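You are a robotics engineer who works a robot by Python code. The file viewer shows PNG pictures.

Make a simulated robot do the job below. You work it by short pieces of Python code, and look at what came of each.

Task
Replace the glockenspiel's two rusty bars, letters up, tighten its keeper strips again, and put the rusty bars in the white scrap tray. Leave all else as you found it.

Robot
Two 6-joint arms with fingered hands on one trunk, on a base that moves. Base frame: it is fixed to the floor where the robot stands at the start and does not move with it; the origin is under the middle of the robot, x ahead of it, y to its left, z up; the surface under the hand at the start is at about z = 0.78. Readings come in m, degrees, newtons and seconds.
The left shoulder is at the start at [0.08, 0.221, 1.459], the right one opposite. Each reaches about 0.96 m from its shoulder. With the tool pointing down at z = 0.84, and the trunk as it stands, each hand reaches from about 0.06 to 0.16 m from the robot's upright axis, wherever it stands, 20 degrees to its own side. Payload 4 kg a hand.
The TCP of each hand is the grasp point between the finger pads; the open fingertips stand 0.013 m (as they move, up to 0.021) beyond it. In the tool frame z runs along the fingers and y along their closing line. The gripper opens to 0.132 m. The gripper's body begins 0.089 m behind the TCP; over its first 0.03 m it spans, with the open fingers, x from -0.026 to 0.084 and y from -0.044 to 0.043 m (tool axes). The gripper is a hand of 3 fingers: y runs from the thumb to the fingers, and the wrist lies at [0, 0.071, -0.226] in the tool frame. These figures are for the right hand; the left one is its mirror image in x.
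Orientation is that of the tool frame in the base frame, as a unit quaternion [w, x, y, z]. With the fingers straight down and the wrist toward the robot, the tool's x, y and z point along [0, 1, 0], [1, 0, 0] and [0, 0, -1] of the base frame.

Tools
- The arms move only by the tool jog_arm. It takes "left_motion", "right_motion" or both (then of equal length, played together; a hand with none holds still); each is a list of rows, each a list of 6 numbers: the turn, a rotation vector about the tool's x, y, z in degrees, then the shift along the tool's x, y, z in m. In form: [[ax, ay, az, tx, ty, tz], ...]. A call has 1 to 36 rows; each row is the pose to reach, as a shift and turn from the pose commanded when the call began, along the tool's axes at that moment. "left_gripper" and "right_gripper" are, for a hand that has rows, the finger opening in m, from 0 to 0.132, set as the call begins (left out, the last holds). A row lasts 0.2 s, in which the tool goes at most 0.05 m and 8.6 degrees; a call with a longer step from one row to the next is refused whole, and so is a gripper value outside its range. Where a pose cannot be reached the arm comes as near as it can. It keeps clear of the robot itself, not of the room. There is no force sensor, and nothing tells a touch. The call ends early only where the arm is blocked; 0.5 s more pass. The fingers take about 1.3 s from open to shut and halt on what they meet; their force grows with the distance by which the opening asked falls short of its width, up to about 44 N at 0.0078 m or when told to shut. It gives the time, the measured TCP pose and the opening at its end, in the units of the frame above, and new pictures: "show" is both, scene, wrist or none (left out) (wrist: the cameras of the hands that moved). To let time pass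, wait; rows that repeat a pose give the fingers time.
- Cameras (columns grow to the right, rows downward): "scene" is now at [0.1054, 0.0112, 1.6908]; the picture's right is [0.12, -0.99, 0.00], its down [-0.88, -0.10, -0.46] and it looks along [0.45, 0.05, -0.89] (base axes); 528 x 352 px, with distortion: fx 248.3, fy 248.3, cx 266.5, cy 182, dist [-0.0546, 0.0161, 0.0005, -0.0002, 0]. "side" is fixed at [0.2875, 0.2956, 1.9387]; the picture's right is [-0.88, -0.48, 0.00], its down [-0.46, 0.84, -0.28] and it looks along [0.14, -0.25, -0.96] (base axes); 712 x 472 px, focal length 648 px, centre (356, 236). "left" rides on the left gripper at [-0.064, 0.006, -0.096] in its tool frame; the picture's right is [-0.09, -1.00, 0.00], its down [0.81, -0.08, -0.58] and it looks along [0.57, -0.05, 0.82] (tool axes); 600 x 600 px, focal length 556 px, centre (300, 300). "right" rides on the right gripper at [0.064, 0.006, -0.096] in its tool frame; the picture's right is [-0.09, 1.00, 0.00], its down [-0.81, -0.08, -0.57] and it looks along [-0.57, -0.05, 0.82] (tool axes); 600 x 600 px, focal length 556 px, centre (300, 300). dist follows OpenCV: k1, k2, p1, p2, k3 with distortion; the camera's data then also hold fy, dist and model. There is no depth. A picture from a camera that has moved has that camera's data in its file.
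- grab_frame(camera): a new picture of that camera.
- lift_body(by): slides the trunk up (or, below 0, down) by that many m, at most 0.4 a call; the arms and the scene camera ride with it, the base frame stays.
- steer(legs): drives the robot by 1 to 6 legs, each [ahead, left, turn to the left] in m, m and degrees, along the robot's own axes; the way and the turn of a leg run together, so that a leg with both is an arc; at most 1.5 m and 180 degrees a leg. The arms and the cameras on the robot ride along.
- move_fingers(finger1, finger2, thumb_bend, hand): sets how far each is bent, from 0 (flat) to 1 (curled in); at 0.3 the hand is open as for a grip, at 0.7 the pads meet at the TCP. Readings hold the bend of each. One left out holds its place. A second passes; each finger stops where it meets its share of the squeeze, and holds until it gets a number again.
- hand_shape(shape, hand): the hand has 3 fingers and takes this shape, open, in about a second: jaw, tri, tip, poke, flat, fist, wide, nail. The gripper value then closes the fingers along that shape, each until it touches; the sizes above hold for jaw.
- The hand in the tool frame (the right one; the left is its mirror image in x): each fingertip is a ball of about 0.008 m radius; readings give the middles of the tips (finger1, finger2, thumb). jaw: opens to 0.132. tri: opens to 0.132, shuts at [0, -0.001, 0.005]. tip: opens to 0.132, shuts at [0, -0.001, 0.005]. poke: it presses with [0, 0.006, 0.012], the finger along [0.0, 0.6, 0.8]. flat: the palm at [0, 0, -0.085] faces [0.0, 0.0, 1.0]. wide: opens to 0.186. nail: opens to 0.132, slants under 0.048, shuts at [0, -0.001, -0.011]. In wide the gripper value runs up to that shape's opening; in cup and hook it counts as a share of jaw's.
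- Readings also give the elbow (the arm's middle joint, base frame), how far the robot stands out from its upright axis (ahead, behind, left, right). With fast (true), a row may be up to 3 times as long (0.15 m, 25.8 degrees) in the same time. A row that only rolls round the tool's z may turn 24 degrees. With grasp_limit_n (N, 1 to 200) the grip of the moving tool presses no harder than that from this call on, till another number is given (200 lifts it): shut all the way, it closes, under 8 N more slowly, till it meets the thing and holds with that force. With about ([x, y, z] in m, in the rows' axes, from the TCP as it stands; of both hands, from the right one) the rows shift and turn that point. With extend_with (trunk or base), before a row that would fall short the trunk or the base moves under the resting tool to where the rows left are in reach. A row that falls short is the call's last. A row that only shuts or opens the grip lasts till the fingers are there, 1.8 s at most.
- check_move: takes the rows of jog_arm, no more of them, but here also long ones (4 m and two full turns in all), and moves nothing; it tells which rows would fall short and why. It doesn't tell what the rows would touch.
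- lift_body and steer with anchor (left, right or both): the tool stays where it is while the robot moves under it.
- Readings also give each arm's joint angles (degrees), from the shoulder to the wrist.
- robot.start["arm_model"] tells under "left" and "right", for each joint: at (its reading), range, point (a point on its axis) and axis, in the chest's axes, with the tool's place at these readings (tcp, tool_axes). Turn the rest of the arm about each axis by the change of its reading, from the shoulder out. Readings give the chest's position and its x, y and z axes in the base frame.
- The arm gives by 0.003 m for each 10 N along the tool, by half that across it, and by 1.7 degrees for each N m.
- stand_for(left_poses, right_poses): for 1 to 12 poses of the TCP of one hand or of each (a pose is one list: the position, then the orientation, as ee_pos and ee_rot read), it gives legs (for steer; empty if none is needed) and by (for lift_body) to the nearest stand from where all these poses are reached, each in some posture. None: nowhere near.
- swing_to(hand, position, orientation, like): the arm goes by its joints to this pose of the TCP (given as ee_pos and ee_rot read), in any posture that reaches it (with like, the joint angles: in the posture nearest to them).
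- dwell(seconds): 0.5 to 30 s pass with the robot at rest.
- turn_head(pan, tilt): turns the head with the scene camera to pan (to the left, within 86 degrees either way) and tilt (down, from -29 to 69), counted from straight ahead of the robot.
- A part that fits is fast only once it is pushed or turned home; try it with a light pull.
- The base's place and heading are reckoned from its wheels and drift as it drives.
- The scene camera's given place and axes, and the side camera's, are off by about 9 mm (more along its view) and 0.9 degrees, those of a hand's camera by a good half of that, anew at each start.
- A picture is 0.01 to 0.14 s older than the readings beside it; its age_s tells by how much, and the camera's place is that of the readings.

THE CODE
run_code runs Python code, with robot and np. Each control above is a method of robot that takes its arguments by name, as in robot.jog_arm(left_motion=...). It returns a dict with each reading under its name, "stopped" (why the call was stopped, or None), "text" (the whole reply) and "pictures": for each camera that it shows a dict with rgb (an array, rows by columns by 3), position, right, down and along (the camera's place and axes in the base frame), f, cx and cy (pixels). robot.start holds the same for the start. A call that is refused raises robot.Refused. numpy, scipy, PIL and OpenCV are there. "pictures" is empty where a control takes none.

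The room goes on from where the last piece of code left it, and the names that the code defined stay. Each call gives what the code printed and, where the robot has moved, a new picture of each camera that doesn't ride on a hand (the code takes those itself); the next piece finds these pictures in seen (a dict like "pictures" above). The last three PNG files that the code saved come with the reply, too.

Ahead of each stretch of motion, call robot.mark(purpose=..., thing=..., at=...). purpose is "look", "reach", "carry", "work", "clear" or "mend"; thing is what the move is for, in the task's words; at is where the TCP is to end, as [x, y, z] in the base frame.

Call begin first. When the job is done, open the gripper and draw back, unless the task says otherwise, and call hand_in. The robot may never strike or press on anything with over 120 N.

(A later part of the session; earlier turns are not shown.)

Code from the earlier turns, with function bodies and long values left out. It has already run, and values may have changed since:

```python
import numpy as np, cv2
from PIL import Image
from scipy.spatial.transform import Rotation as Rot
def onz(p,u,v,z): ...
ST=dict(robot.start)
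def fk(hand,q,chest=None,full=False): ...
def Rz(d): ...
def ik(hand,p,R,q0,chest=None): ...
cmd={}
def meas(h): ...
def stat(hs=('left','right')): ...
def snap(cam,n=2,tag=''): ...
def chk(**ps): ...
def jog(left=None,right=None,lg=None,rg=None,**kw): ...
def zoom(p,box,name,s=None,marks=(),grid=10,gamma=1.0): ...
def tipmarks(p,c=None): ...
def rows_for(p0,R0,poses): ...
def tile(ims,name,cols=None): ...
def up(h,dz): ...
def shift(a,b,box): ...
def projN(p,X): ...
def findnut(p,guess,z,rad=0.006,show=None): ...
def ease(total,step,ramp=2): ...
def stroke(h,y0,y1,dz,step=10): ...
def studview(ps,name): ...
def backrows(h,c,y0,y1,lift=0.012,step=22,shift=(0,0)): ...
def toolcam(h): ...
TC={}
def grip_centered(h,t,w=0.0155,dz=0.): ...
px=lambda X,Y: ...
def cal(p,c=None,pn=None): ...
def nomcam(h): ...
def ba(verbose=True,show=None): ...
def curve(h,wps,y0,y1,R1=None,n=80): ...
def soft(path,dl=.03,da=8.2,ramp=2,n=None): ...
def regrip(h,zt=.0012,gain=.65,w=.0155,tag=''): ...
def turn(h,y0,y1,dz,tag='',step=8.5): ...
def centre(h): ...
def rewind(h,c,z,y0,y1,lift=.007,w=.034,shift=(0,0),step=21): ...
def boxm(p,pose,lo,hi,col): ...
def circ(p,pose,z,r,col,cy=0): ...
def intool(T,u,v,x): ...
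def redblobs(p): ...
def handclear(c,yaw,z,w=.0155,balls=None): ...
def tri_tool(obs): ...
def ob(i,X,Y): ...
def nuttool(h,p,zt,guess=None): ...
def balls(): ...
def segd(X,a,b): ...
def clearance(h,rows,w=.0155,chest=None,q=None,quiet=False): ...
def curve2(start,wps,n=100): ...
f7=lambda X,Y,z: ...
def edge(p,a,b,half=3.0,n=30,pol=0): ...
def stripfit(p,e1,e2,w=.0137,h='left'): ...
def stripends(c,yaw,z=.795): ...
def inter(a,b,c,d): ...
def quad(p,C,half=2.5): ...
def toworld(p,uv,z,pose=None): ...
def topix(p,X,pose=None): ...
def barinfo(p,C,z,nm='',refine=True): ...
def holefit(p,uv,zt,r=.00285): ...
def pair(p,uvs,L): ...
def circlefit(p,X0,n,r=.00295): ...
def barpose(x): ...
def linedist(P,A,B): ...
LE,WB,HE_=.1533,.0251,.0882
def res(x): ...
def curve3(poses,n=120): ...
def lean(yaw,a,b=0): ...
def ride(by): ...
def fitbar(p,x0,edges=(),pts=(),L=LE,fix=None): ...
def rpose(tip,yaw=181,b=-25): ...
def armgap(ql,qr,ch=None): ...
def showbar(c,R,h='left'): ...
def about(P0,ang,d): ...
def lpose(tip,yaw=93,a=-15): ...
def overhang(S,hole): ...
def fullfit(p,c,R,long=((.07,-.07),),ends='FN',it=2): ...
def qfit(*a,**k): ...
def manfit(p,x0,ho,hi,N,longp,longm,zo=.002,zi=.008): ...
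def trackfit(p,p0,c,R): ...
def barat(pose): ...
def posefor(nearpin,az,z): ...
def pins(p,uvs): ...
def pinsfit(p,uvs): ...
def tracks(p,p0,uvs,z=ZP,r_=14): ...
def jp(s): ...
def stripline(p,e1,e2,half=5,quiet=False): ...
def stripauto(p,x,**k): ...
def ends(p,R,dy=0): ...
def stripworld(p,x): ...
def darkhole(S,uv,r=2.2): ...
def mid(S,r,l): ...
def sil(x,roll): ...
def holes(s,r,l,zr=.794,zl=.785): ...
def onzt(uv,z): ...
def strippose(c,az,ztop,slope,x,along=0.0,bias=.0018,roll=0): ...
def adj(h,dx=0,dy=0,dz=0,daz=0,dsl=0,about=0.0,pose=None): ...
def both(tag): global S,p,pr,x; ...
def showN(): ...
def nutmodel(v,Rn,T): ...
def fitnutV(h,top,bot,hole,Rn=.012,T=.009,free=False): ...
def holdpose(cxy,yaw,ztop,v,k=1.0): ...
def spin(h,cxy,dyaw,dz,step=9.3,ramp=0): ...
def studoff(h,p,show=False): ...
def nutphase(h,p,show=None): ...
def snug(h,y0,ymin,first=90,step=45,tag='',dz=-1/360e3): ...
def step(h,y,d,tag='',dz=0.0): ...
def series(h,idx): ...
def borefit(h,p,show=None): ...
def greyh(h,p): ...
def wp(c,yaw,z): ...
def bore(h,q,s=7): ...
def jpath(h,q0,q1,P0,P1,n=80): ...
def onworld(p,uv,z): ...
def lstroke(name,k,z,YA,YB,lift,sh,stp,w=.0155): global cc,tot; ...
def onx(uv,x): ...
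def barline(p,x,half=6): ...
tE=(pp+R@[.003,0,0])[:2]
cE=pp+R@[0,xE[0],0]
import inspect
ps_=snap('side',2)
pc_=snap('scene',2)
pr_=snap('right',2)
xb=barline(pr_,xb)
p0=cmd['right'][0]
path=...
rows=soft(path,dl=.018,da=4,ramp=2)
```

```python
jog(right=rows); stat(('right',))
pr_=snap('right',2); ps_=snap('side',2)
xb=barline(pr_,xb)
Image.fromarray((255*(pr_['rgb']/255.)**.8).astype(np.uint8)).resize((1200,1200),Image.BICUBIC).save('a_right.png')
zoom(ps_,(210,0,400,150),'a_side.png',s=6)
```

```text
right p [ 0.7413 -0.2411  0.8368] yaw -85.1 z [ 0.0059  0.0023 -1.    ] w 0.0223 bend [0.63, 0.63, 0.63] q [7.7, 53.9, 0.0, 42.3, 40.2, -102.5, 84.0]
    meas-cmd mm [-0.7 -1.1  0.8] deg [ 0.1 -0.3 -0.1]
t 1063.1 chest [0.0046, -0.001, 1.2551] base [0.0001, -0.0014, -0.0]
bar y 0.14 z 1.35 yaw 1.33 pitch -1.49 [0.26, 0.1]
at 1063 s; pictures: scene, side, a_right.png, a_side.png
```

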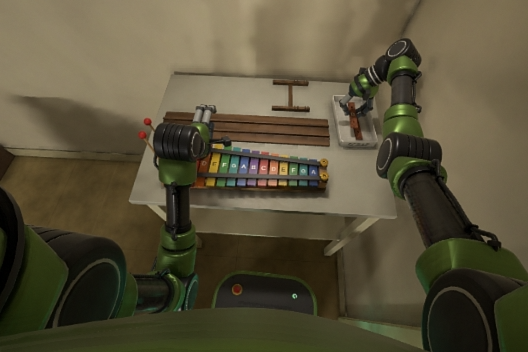

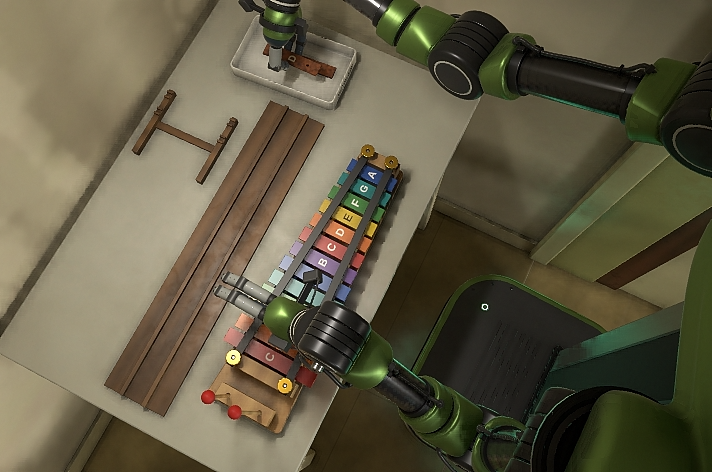

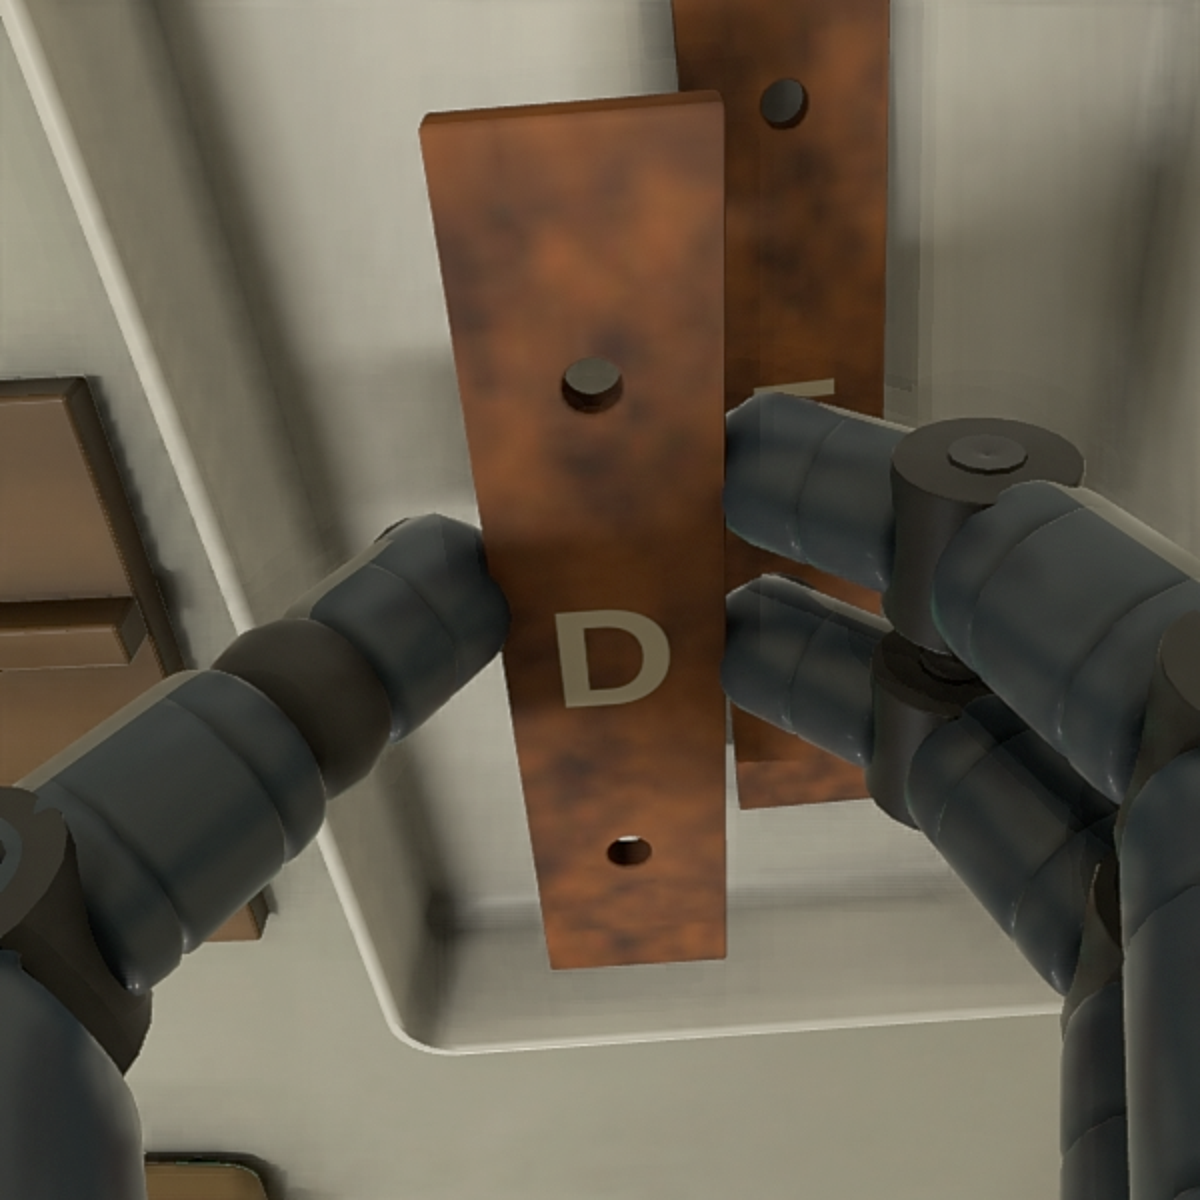

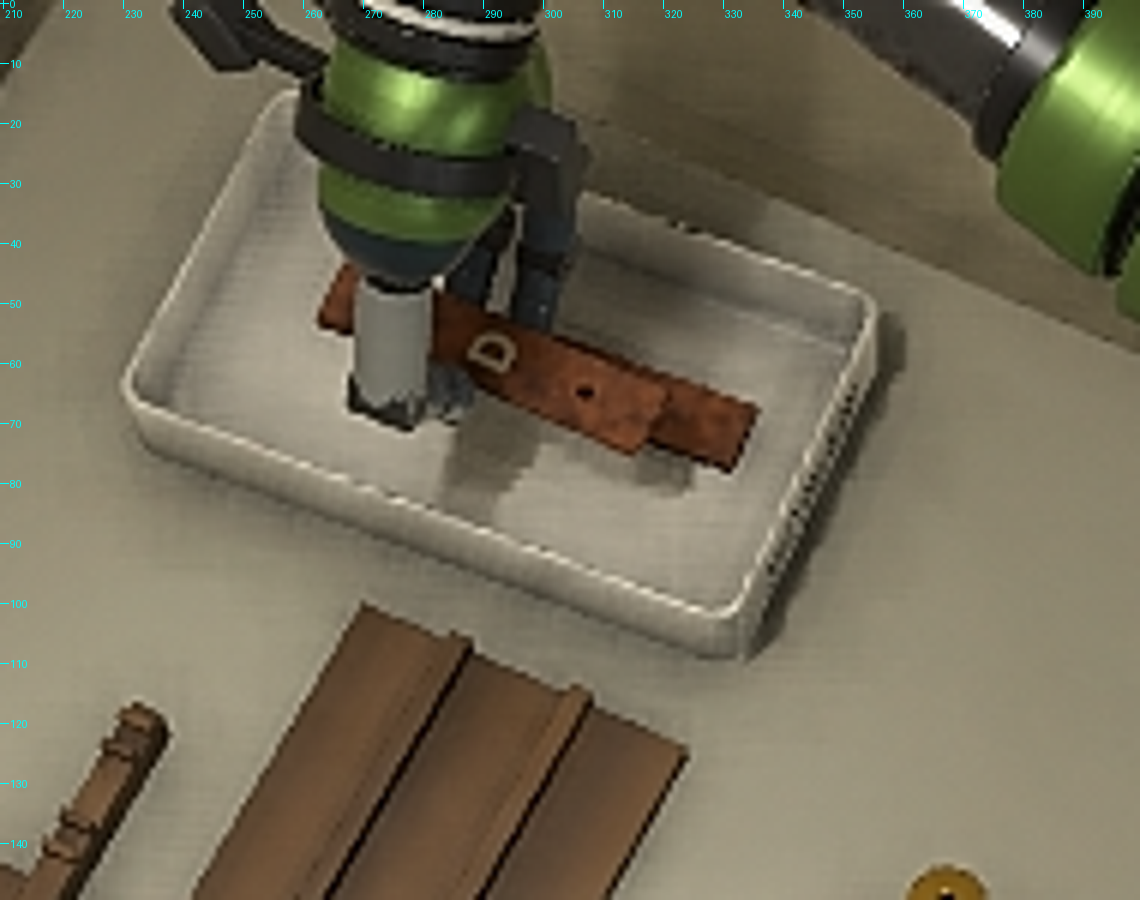

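```python
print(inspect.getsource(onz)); print(WB)
c=TC['right']; zt=meas('right')[0][2]
def T(px,z): return np.round(onz(c,np.array(px,float)/2-.25,zt-z)*1e3,1)
for nm,px,z in [('E left edge top',(672,10),.789),('E left edge bottom',(738,800),.789),('E right edge',(889,10),.789),('E right edge',(884,400),.789),
                ('rim L1',(8,20),.814),('rim L2',(240,625),.814),('rim L3',(385,1000),.814),('rim near',(700,1040),.814),
                ('floor L',(300,480),.785),('floor corner',(445,925),.785)]:
    print(nm,T(px,z))
for nm,px in [('D far L',(420,125)),('D far R',(722,103)),('D near L',(552,968)),('D near R',(726,958))]:
    print(nm,np.round(onz(c,np.array(px,float)/2-.25,.0013)*1e3,1))
print(ST['right_fingertips'])
```

```text
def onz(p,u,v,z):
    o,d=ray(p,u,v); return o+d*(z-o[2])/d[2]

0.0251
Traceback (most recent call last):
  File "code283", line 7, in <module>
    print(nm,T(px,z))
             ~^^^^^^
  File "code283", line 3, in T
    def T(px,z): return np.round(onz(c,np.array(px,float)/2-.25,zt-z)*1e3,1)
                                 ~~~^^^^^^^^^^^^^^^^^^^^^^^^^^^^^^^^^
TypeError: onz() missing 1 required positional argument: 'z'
at 1063 s; pictures: none, as the robot has not moved
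```

```python
def T(px,z): return np.round(onz(c,*(np.array(px,float)/2-.25),zt-z)*1e3,1)
for nm,px,z in [('E left edge top',(672,10),.789),('E left edge bottom',(738,800),.789),('E right edge',(889,10),.789),('E right edge',(884,400),.789),
                ('rim L1',(8,20),.814),('rim L2',(240,625),.814),('rim L3',(385,1000),.814),('rim near',(700,1040),.814),
                ('floor L',(300,480),.785),('floor corner',(445,925),.785)]:
    print(nm,T(px,z))
for nm,px in [('D far L',(420,125)),('D far R',(722,103)),('D near L',(552,968)),('D near R',(726,958))]:
    print(nm,np.round(onz(c,*(np.array(px,float)/2-.25),.0013)*1e3,1))
print(ST['right_fingertips'], zt)
```

```text
E left edge top [49.1 12.2 47.8]
E left edge bottom [-80.1  17.1  47.8]
E right edge [46.7 37.3 47.8]
E right edge [-2.7 39.4 47.8]
rim L1 [ 57.3 -52.8  22.8]
rim L2 [-15.7 -50.6  22.8]
rim L3 [-98.3 -47.9  22.8]
rim near [-115.3    6.9   22.8]
floor L [ -9.8 -47.5  51.8]
floor corner [-114.7  -43.4   51.8]
D far L [ 48.4 -11.3   1.3]
D far R [47.8 13.8  1.3]
D near L [-63.5 -13.4   1.3]
D near R [-63.5  11.1   1.3]
[[0.0125, 0.0191, 0.0054], [-0.0116, 0.0194, 0.0049], [0.0, -0.0178, 0.0029]] 0.8368
at 1063 s; pictures: none, as the robot has not moved
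```

```python
p0=cmd['right'][0]; R0=cmd['right'][1]
tD=p0+R0@np.array([0,-.0015,0]); tD[2]=0.8015
robot.mark(purpose='carry',thing='rusty bar D',at=[float(v) for v in tD])
path=curve2([*p0,-85],[[tD[0],tD[1],0.818,-81.8],[*tD,-81.5]])
rows=soft(path,dl=.011,da=3,ramp=1)
print(len(rows))
jog(right=rows); stat(('right',))
pr_=snap('right',2); ps_=snap('side',2)
xb=barline(pr_,xb)
Image.fromarray((255*(pr_['rgb']/255.)**.8).astype(np.uint8)).resize((1200,1200),Image.BICUBIC).save('a_right.png')
zoom(ps_,(210,0,400,150),'a_side.png',s=6)
```

```text
5
right p [ 0.7423 -0.2382  0.8044] yaw -81.9 z [ 0.0017  0.0041 -1.    ] w 0.0224 bend [0.63, 0.64, 0.63] q [7.5, 56.8, 0.0, 31.0, 38.9, -98.1, 76.3]
    meas-cmd mm [0.4 0.3 2.9] deg [ 0.2 -0.1 -0.4]
t 1064.4 chest [0.0044, -0.001, 1.2552] base [0.0001, -0.0014, -0.0]
bar y 0.05 z 1.45 yaw 1.51 pitch -1.62 [0.07, 0.11]
at 1064 s; pictures: scene, side, a_right.png, a_side.png
```

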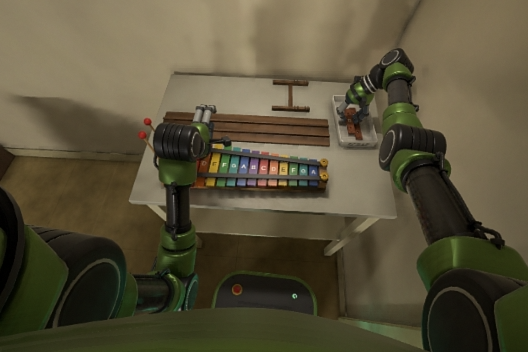

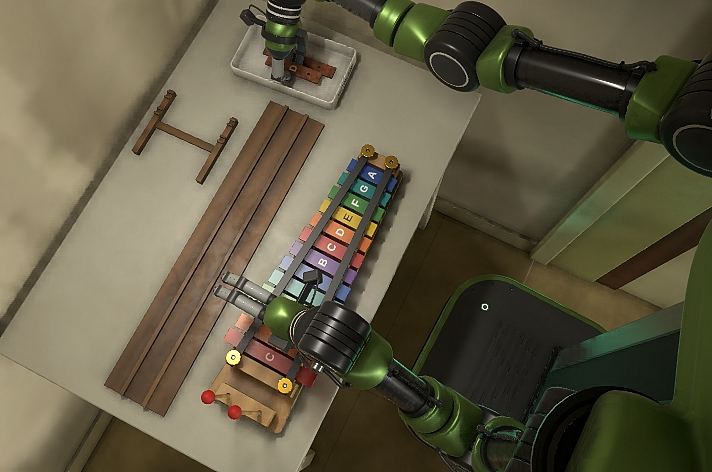

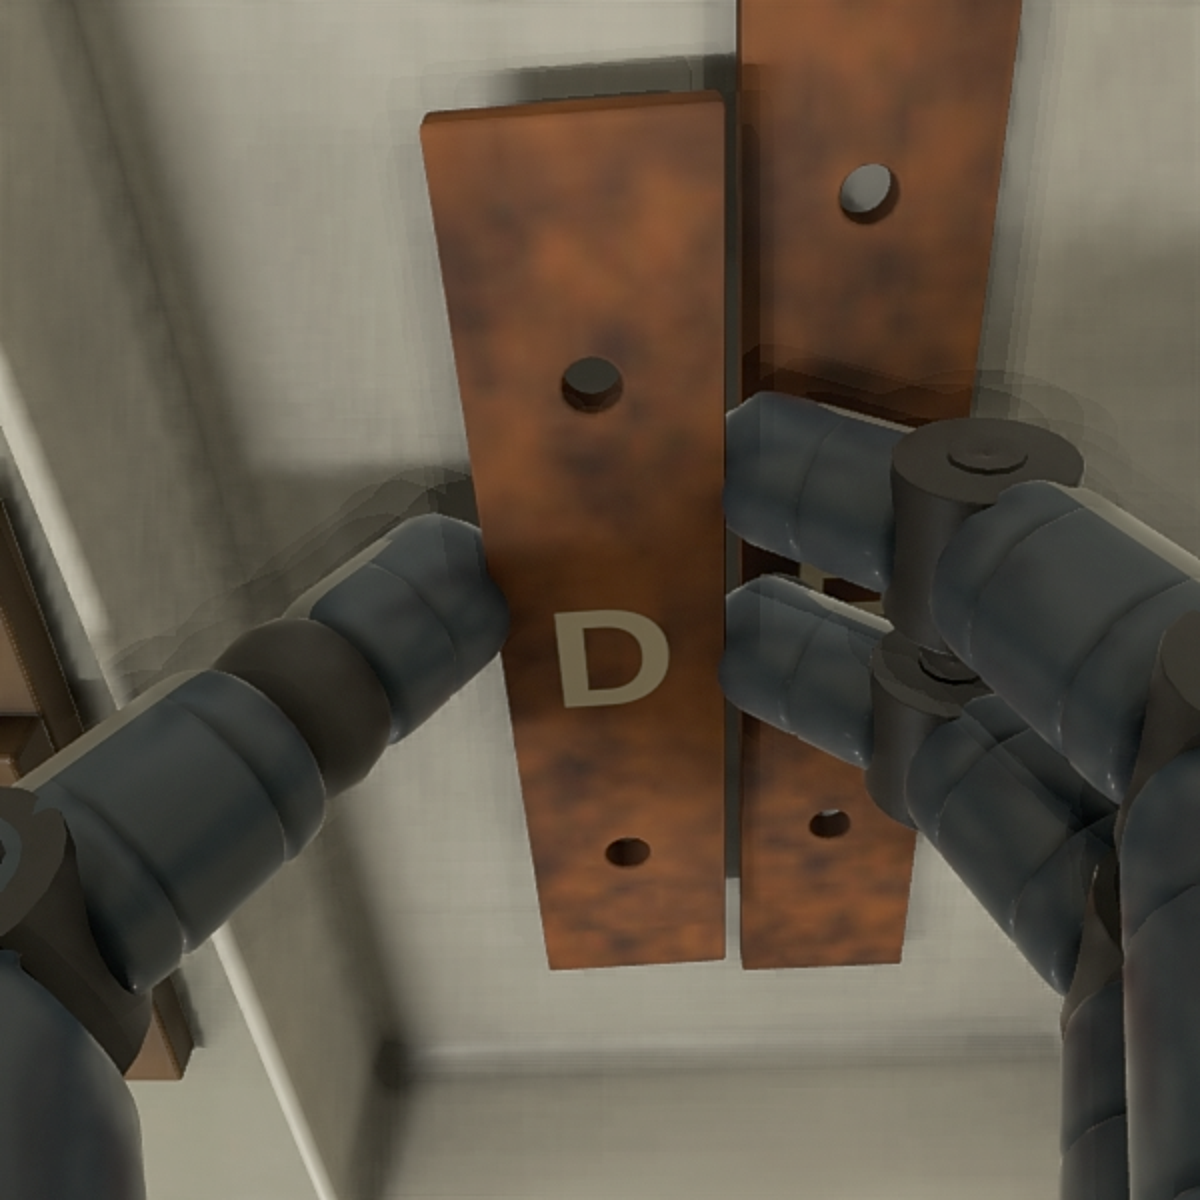

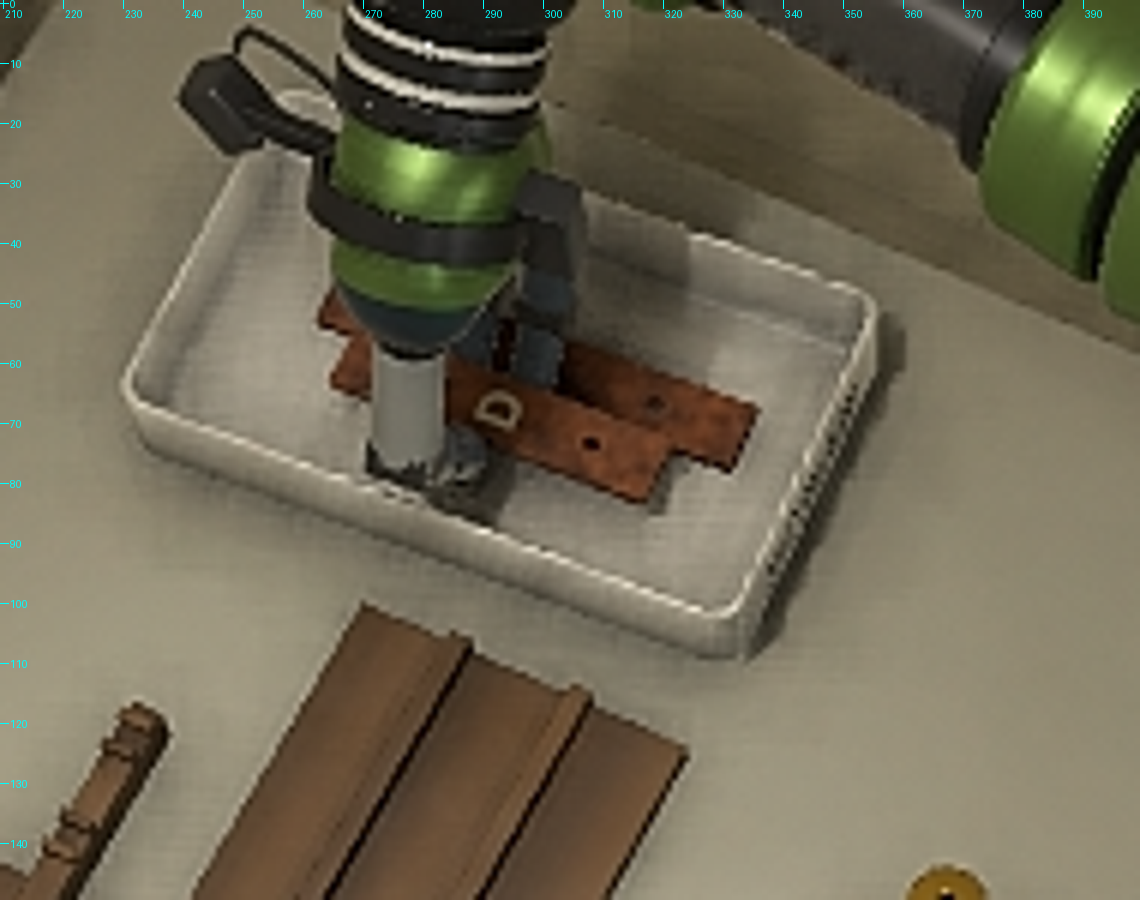

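```python
robot.mark(purpose='clear',thing='rusty bar D',at=[float(tD[0]),float(tD[1]),0.845])
p0=cmd['right'][0]; R0=cmd['right'][1]
rows=[(p0+[0,0,dz],R0) for dz in (-.0012,-.0012,-.0012,.004,.016,.032,.0435)]
jog(right=rows,rg=0.031); stat(('right',))
pr_=snap('right',2); ps_=snap('side',2)
Image.fromarray((255*(pr_['rgb']/255.)**.8).astype(np.uint8)).resize((1200,1200),Image.BICUBIC).save('a_right.png')
zoom(ps_,(210,0,400,150),'a_side.png',s=6)
```

```text
right p [ 0.7398 -0.2384  0.8447] yaw -81.9 z [ 0.0017  0.0041 -1.    ] w 0.0313 bend [0.61, 0.61, 0.6] q [7.6, 55.0, 0.0, 41.4, 40.0, -104.8, 81.8]
    meas-cmd mm [-2.1  0.1 -0.3] deg [ 0.2 -0.1 -0.4]
t 1066.2 chest [0.0044, -0.001, 1.2551] base [0.0001, -0.0014, -0.0]
at 1066 s; pictures: scene, side, a_right.png, a_side.png
```

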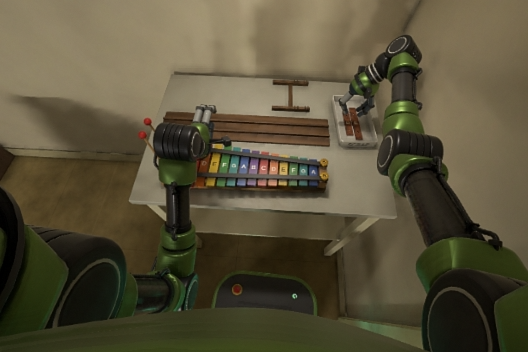

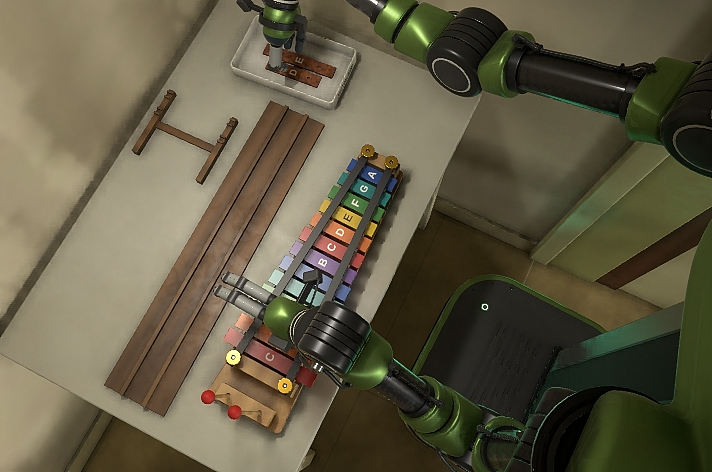

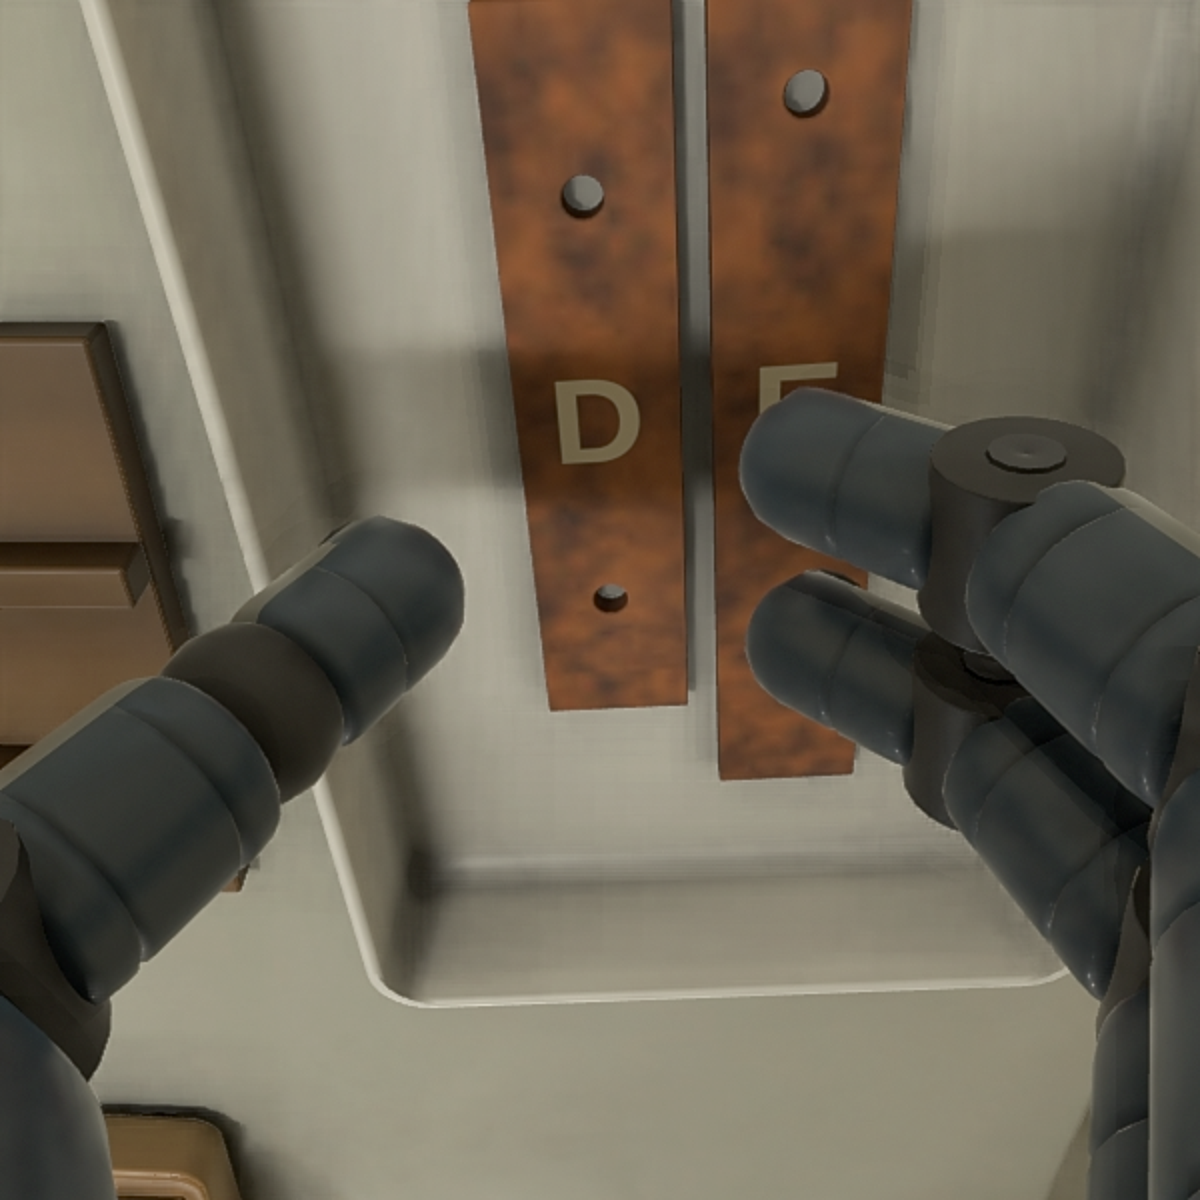

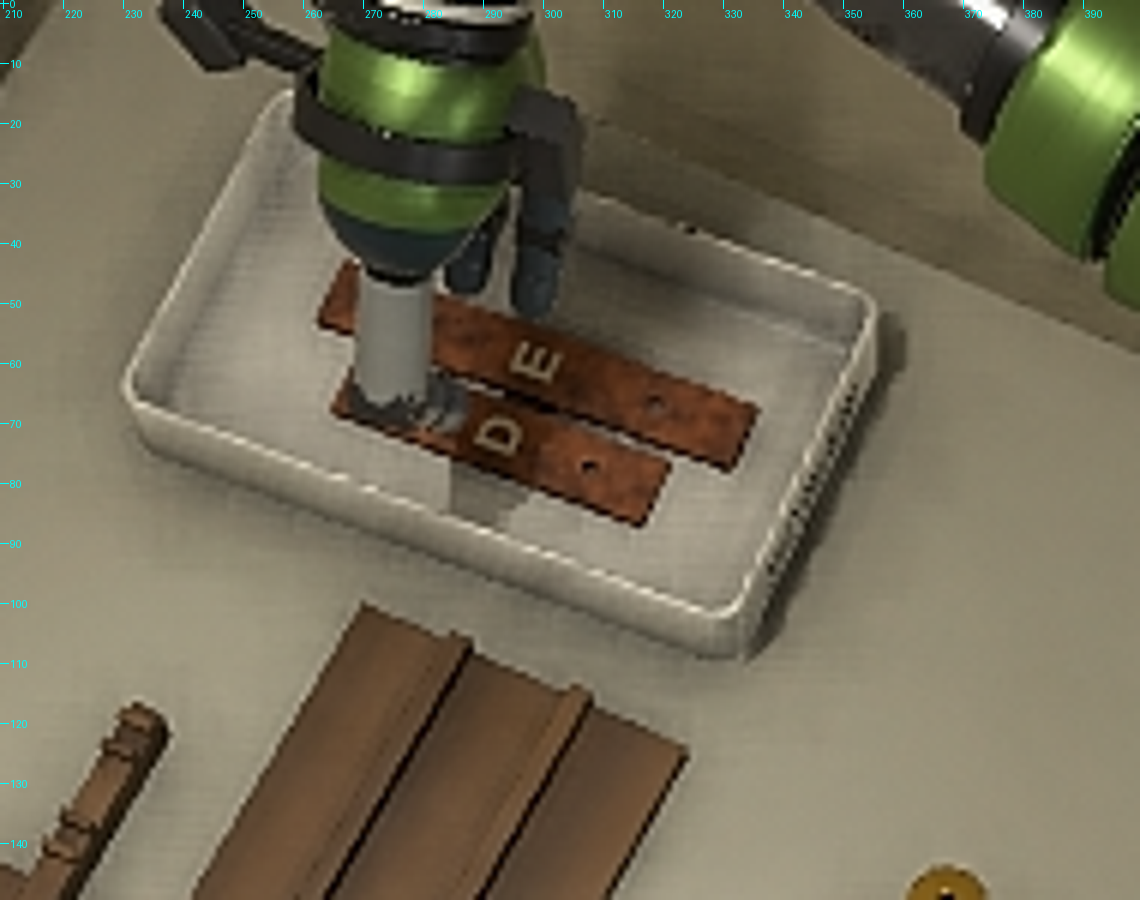

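```python
p0=cmd['right'][0]; R0=cmd['right'][1]
path=curve3([(p0,R0),(np.array([0.725,-0.24,0.885]),lean(-66,-14)),(np.array([0.65,-0.24,0.94]),lean(-30,-45)),(np.array([0.56,-0.24,0.97]),lean(0,-70))])
rowsR=soft(path,dl=.035,da=8.2,ramp=2); print(len(rowsR))
r=chk(right=rowsR)
print(ST['left_elbow'] if 'left_elbow' in ST else [k for k in ST.keys()])
print(ST['right_elbow'] if 'right_elbow' in ST else '')
```

```text
16
right hand would fall short: row 4, 5, 6, 7, 8, 9, 10, 11, 12, 13, 14, 15, 16 (row 4: joint 5 at its end (1 is at the shoulder); short by 0.014 m and 8.0 degrees; another posture of the arm reaches the last pose; with extend_with the robot looks for a place from which the rows are in reach)
right fingertips at the last pose, as now bent (base frame): [[0.572, -0.228, 0.991], [0.573, -0.252, 0.99], [0.555, -0.24, 0.947]]
[0.1015, 0.2178, 0.8779]
[0.4062, -0.2641, 1.0719]
at 1066 s; pictures: scene, side
```

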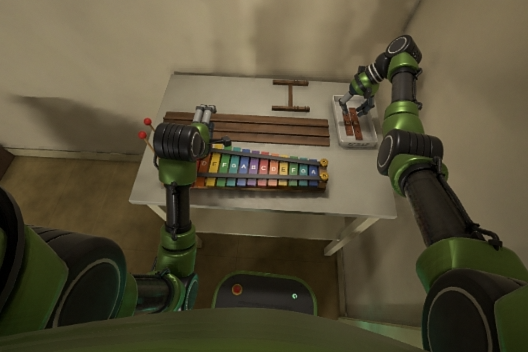

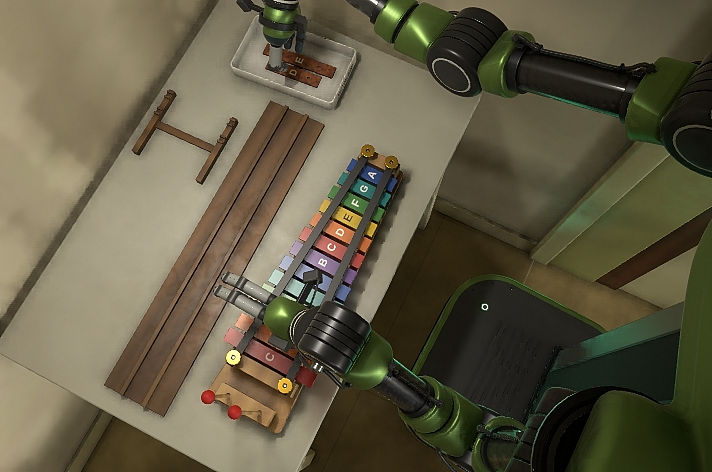

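```python
q0=np.array(ST['right_joint angles'])
q1,e=ik('right',np.array([0.56,-0.24,0.95]),lean(0,-70),np.array([2,-2.7,0,137.7,1.5,-104.9,-1.3])); print(q1,e)
pm,Rm=fk('right',q0)[:2]; p0,R0=cmd['right']
dp=p0-pm; dR=Rot.from_matrix(R0@Rm.T).as_rotvec()
path=[]
for s in np.linspace(0,1,81):
    q=q0+(q1-q0)*s
    P_,A=fk('right',q)[:2]
    path.append((P_+dp*(1-s),Rot.from_rotvec(dR*(1-s)).as_matrix()@A))
for p,R in path[::8]: print(np.round(p,3),np.round(R[:,2],2),np.round(R[:,1],2))
```

```text
[   3.0837   -2.0406    0.      136.9441    1.492  -104.9865   -2.3519] 1.067883848578466e-10
[ 0.742 -0.239  0.845] [-0. -0. -1.] [ 0.15 -0.99 -0.  ]
[ 0.748 -0.245  0.833] [ 0.15 -0.05 -0.99] [ 0.25 -0.96  0.09]
[ 0.749 -0.25   0.827] [ 0.3  -0.1  -0.95] [ 0.34 -0.92  0.2 ]
[ 0.745 -0.253  0.827] [ 0.43 -0.12 -0.89] [ 0.41 -0.85  0.32]
[ 0.735 -0.255  0.833] [ 0.55 -0.14 -0.82] [ 0.46 -0.77  0.44]
[ 0.719 -0.255  0.843] [ 0.66 -0.14 -0.74] [ 0.49 -0.67  0.56]
[ 0.697 -0.253  0.858] [ 0.74 -0.13 -0.66] [ 0.49 -0.56  0.67]
[ 0.67  -0.25   0.877] [ 0.82 -0.1  -0.57] [ 0.48 -0.43  0.77]
[ 0.638 -0.247  0.899] [ 0.87 -0.07 -0.48] [ 0.45 -0.29  0.85]
[ 0.601 -0.243  0.923] [ 0.91 -0.04 -0.41] [ 0.4  -0.15  0.91]
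[ 0.56 -0.24  0.95] [ 0.94 -0.   -0.34] [0.34 0.   0.94]
at 1066 s; pictures: none, as the robot has not moved
```

```python
robot.mark(purpose='clear',thing='scrap tray and glockenspiel',at=[0.56,-0.24,1.15])
ride(0.2); stat()
pathR=[(p+[0,0,.2],R) for p,R in path]
# no dip: keep the height from falling on the way back
zs=np.linspace(0,1,len(pathR)); pathR=[(np.array([min(p[0],0.742),p[1],max(p[2],1.045+.03*s)]),R) for (p,R),s in zip(pathR,zs)]
rowsR=soft(pathR,dl=.035,da=8.2,ramp=2); print(len(rowsR))
r=chk(right=rowsR)
```

```text
left p [0.5595 0.2111 1.1488] yaw -1.0 z [ 0.9391  0.0061 -0.3437] w 0.0302 bend [0.61, 0.61, 0.61] q [-2.0, -2.8, 0.0, 137.6, -1.5, -104.7, 1.3]
    meas-cmd mm [-0.5  1.1 -1.2] deg [0.4 0.1 0.2]
right p [ 0.741  -0.2387  1.0443] yaw -81.9 z [-0.0003  0.004  -1.    ] w 0.0314 bend [0.61, 0.61, 0.6] q [7.5, 54.9, 0.0, 41.5, 40.0, -104.9, 81.9]
    meas-cmd mm [-0.9 -0.2 -0.7] deg [ 0.2  0.  -0.4]
t 1069.0 chest [0.0039, 0.0, 1.456] base [0.0001, -0.0014, -0.0]
16
every row is in reach
right fingertips at the last pose, as now bent (base frame): [[0.571, -0.228, 1.17], [0.572, -0.252, 1.17], [0.553, -0.24, 1.125]]
at 1069 s; pictures: scene, side
```

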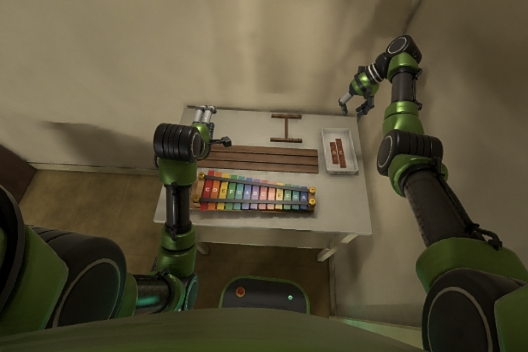

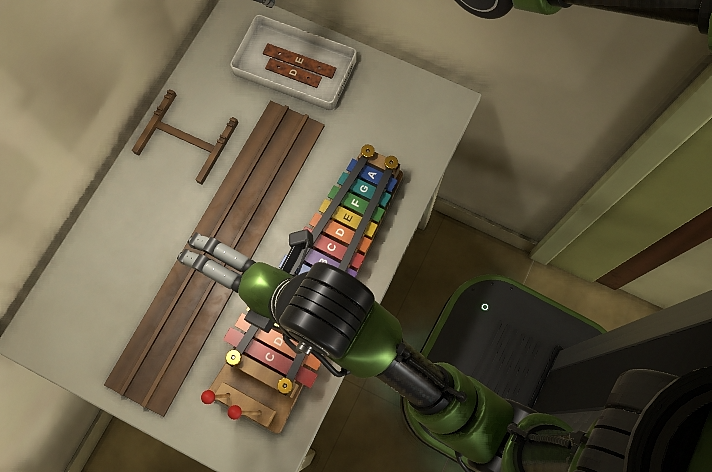

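```python
pL,RL=cmd['left']; sh=np.array([0.08,0.221,0])
pathL=[(sh+Rz(a)@(pL-sh),Rz(a)@RL) for a in np.linspace(0,38,60)]
rowsL=soft(pathL,dl=.035,da=8.2,ramp=2,n=len(rowsR))
r=chk(left=rowsL,right=rowsR)
if 'every row is in reach' in r['text']:
    robot.mark(purpose='clear',thing='scrap tray and glockenspiel',at=[float(v) for v in rowsR[-1][0]])
    jog(left=rowsL,right=rowsR,lg=0.11,rg=0.11); stat()
ps_=snap('side',3); pc_=snap('scene',3)
Image.fromarray(ps_['rgb']).resize((1424,944),Image.BICUBIC).save('a_side.png')
s0=robot.start['pictures']
print(s0.keys())
tile([zoom(s0['side'],(90,0,430,450),None,s=2.5,grid=0),zoom(ps_,(90,0,430,450),None,s=2.5,grid=0)],'a_cmp.png')
zoom(pc_,(140,95,390,250),'a_scene.png',s=5,grid=0)
```

```text
every row is in reach
left fingertips at the last pose, as now bent (base frame): [[0.482, 0.508, 1.171], [0.467, 0.527, 1.171], [0.461, 0.508, 1.127]]
right fingertips at the last pose, as now bent (base frame): [[0.571, -0.228, 1.17], [0.572, -0.252, 1.17], [0.553, -0.24, 1.125]]
left p [0.4634 0.5099 1.1507] yaw 37.7 z [ 0.7439  0.5745 -0.3414] w 0.1106 bend [0.37, 0.37, 0.36] q [36.6, -2.3, 0.0, 137.3, -0.6, -105.0, 0.8]
    meas-cmd mm [-1.6  2.1  0.7] deg [ 0.  -0.  -0.3]
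right p [ 0.5571 -0.2392  1.1522] yaw -0.3 z [ 0.9398 -0.0028 -0.3418] w 0.1089 bend [0.37, 0.37, 0.37] q [3.7, -2.7, 0.0, 137.9, 1.9, -105.2, -2.6]
    meas-cmd mm [-2.9  0.8  2.2] deg [ 0.  -0.  -0.2]
t 1072.7 chest [0.0015, 0.0009, 1.4555] base [0.0001, -0.0014, -0.0]
dict_keys(['scene', 'right', 'left', 'side'])
at 1073 s; pictures: scene, side, a_side.png, a_cmp.png, a_scene.png
```

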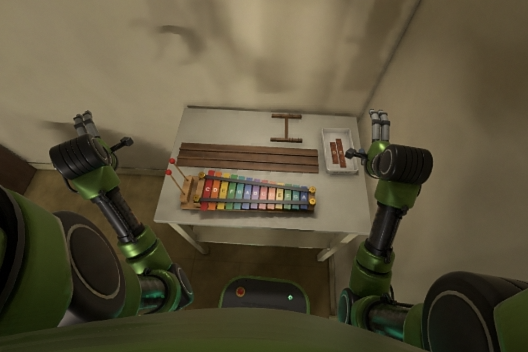

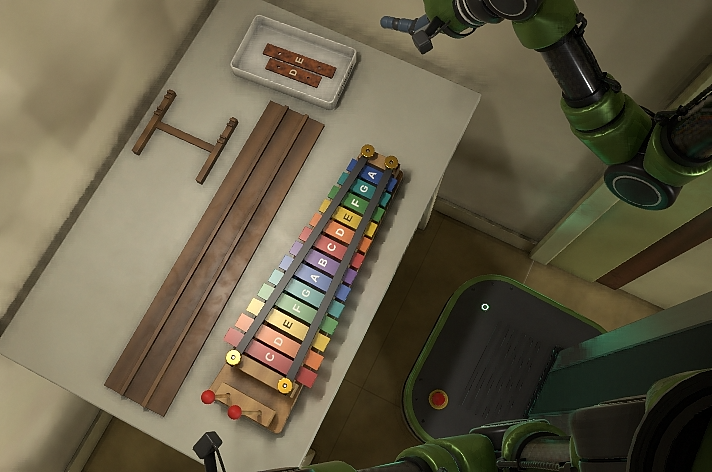

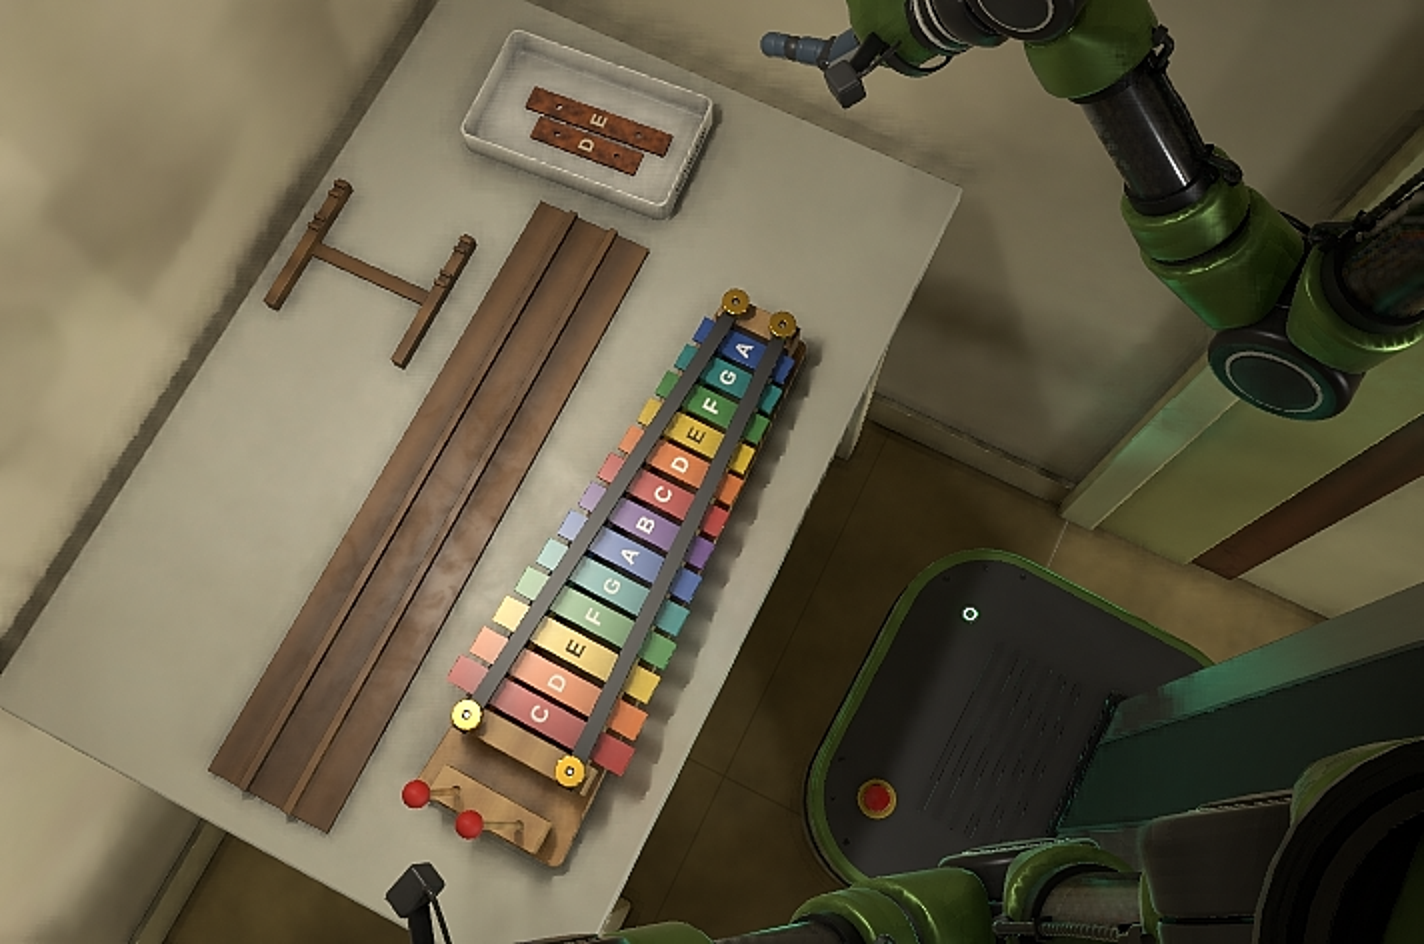

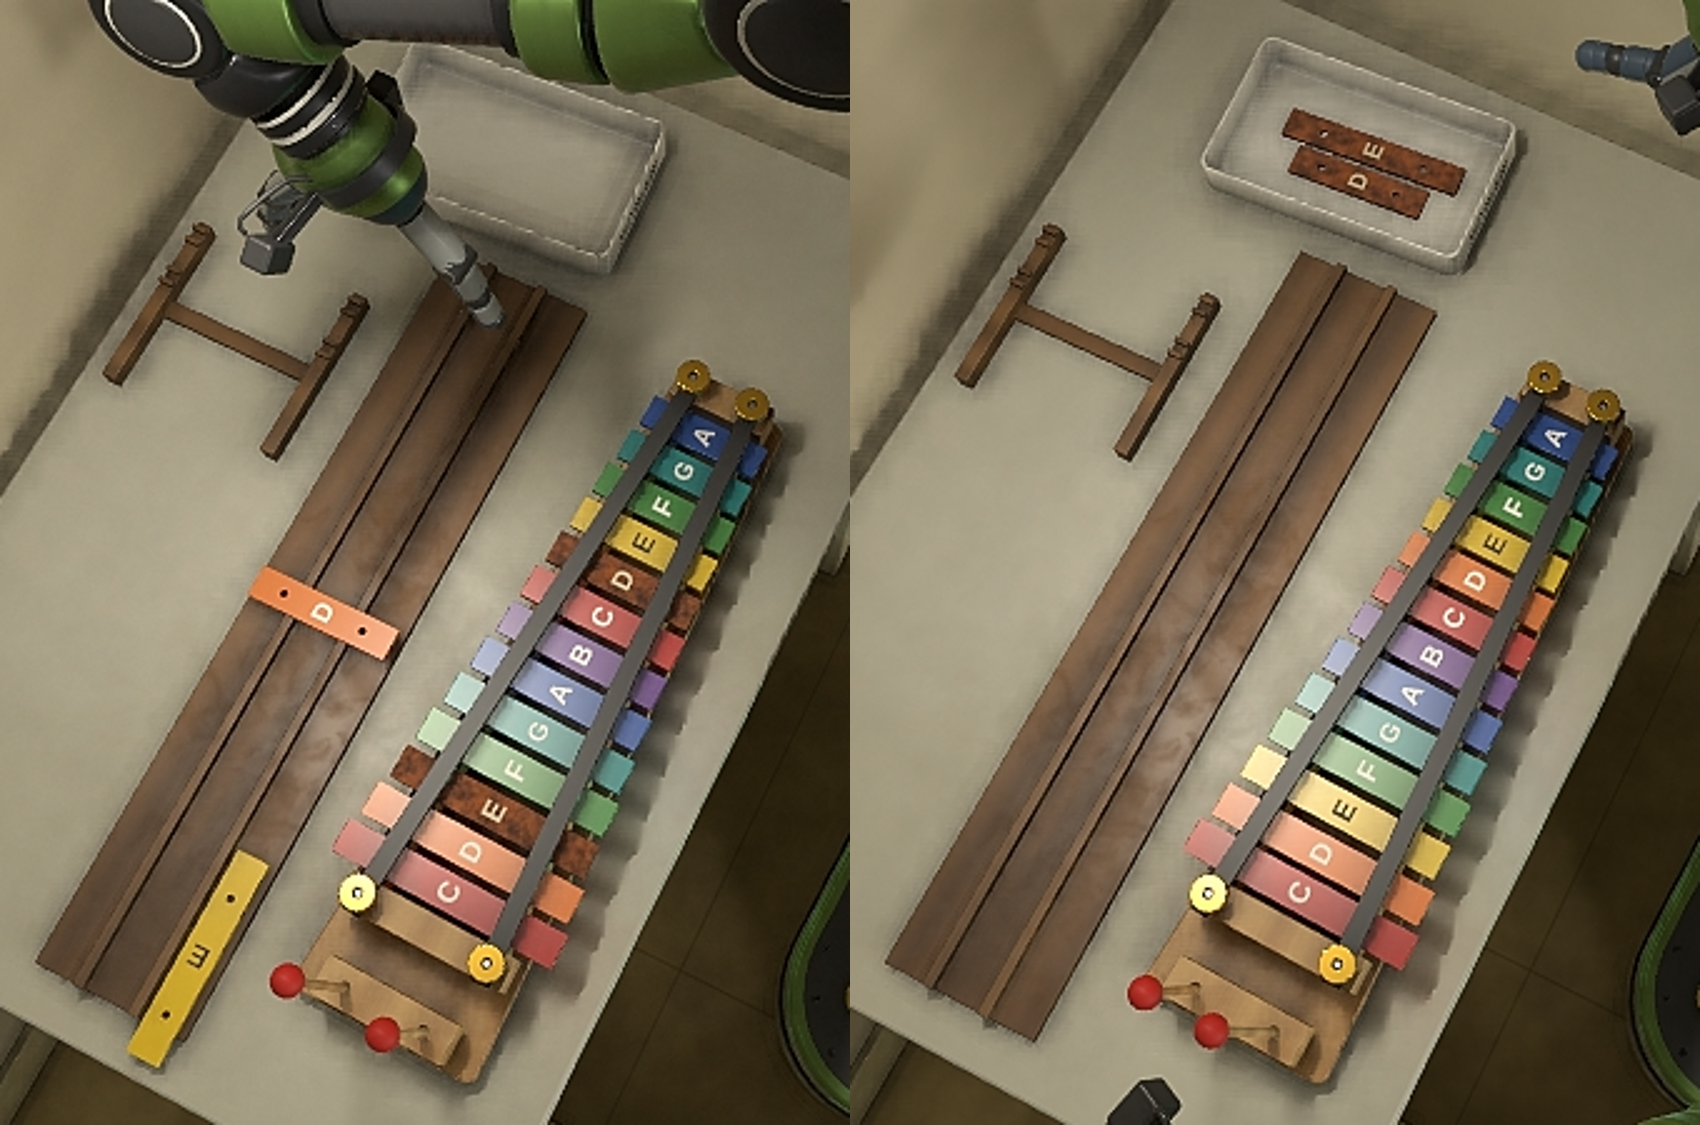

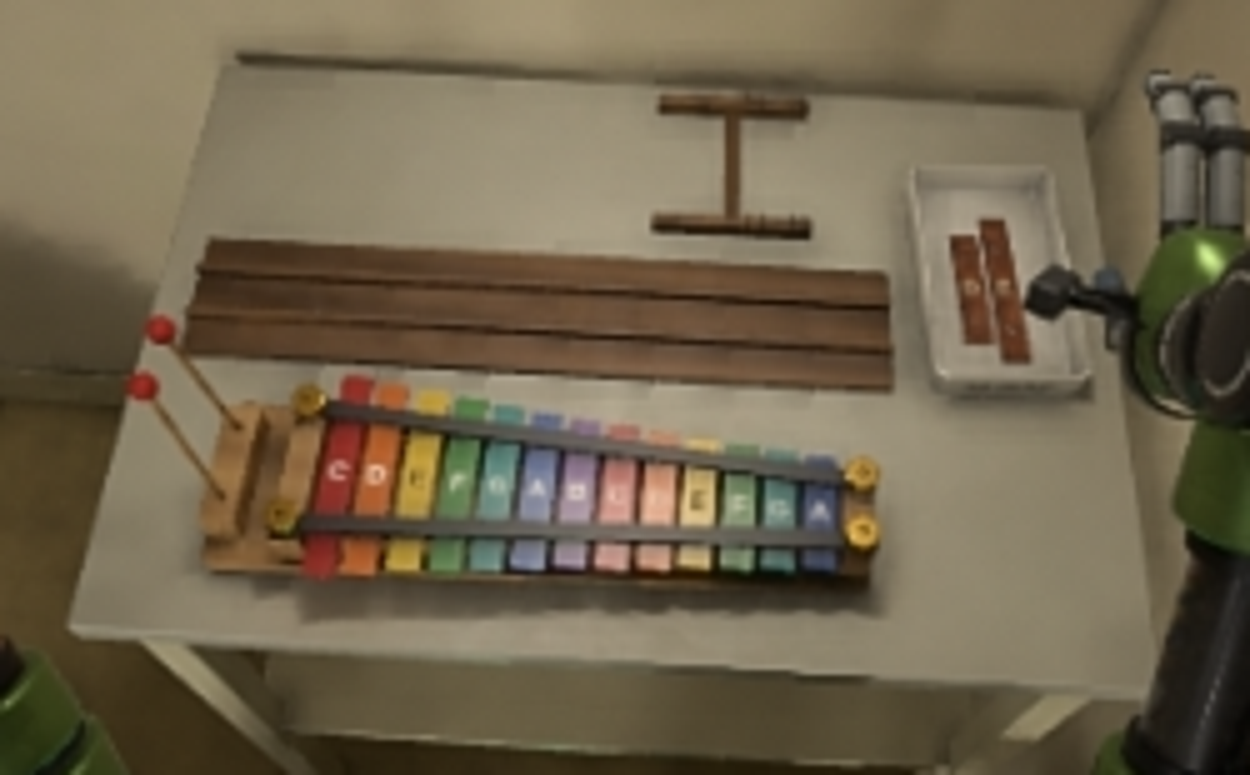

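Request:
hand_in()

```text
Handed in.
```

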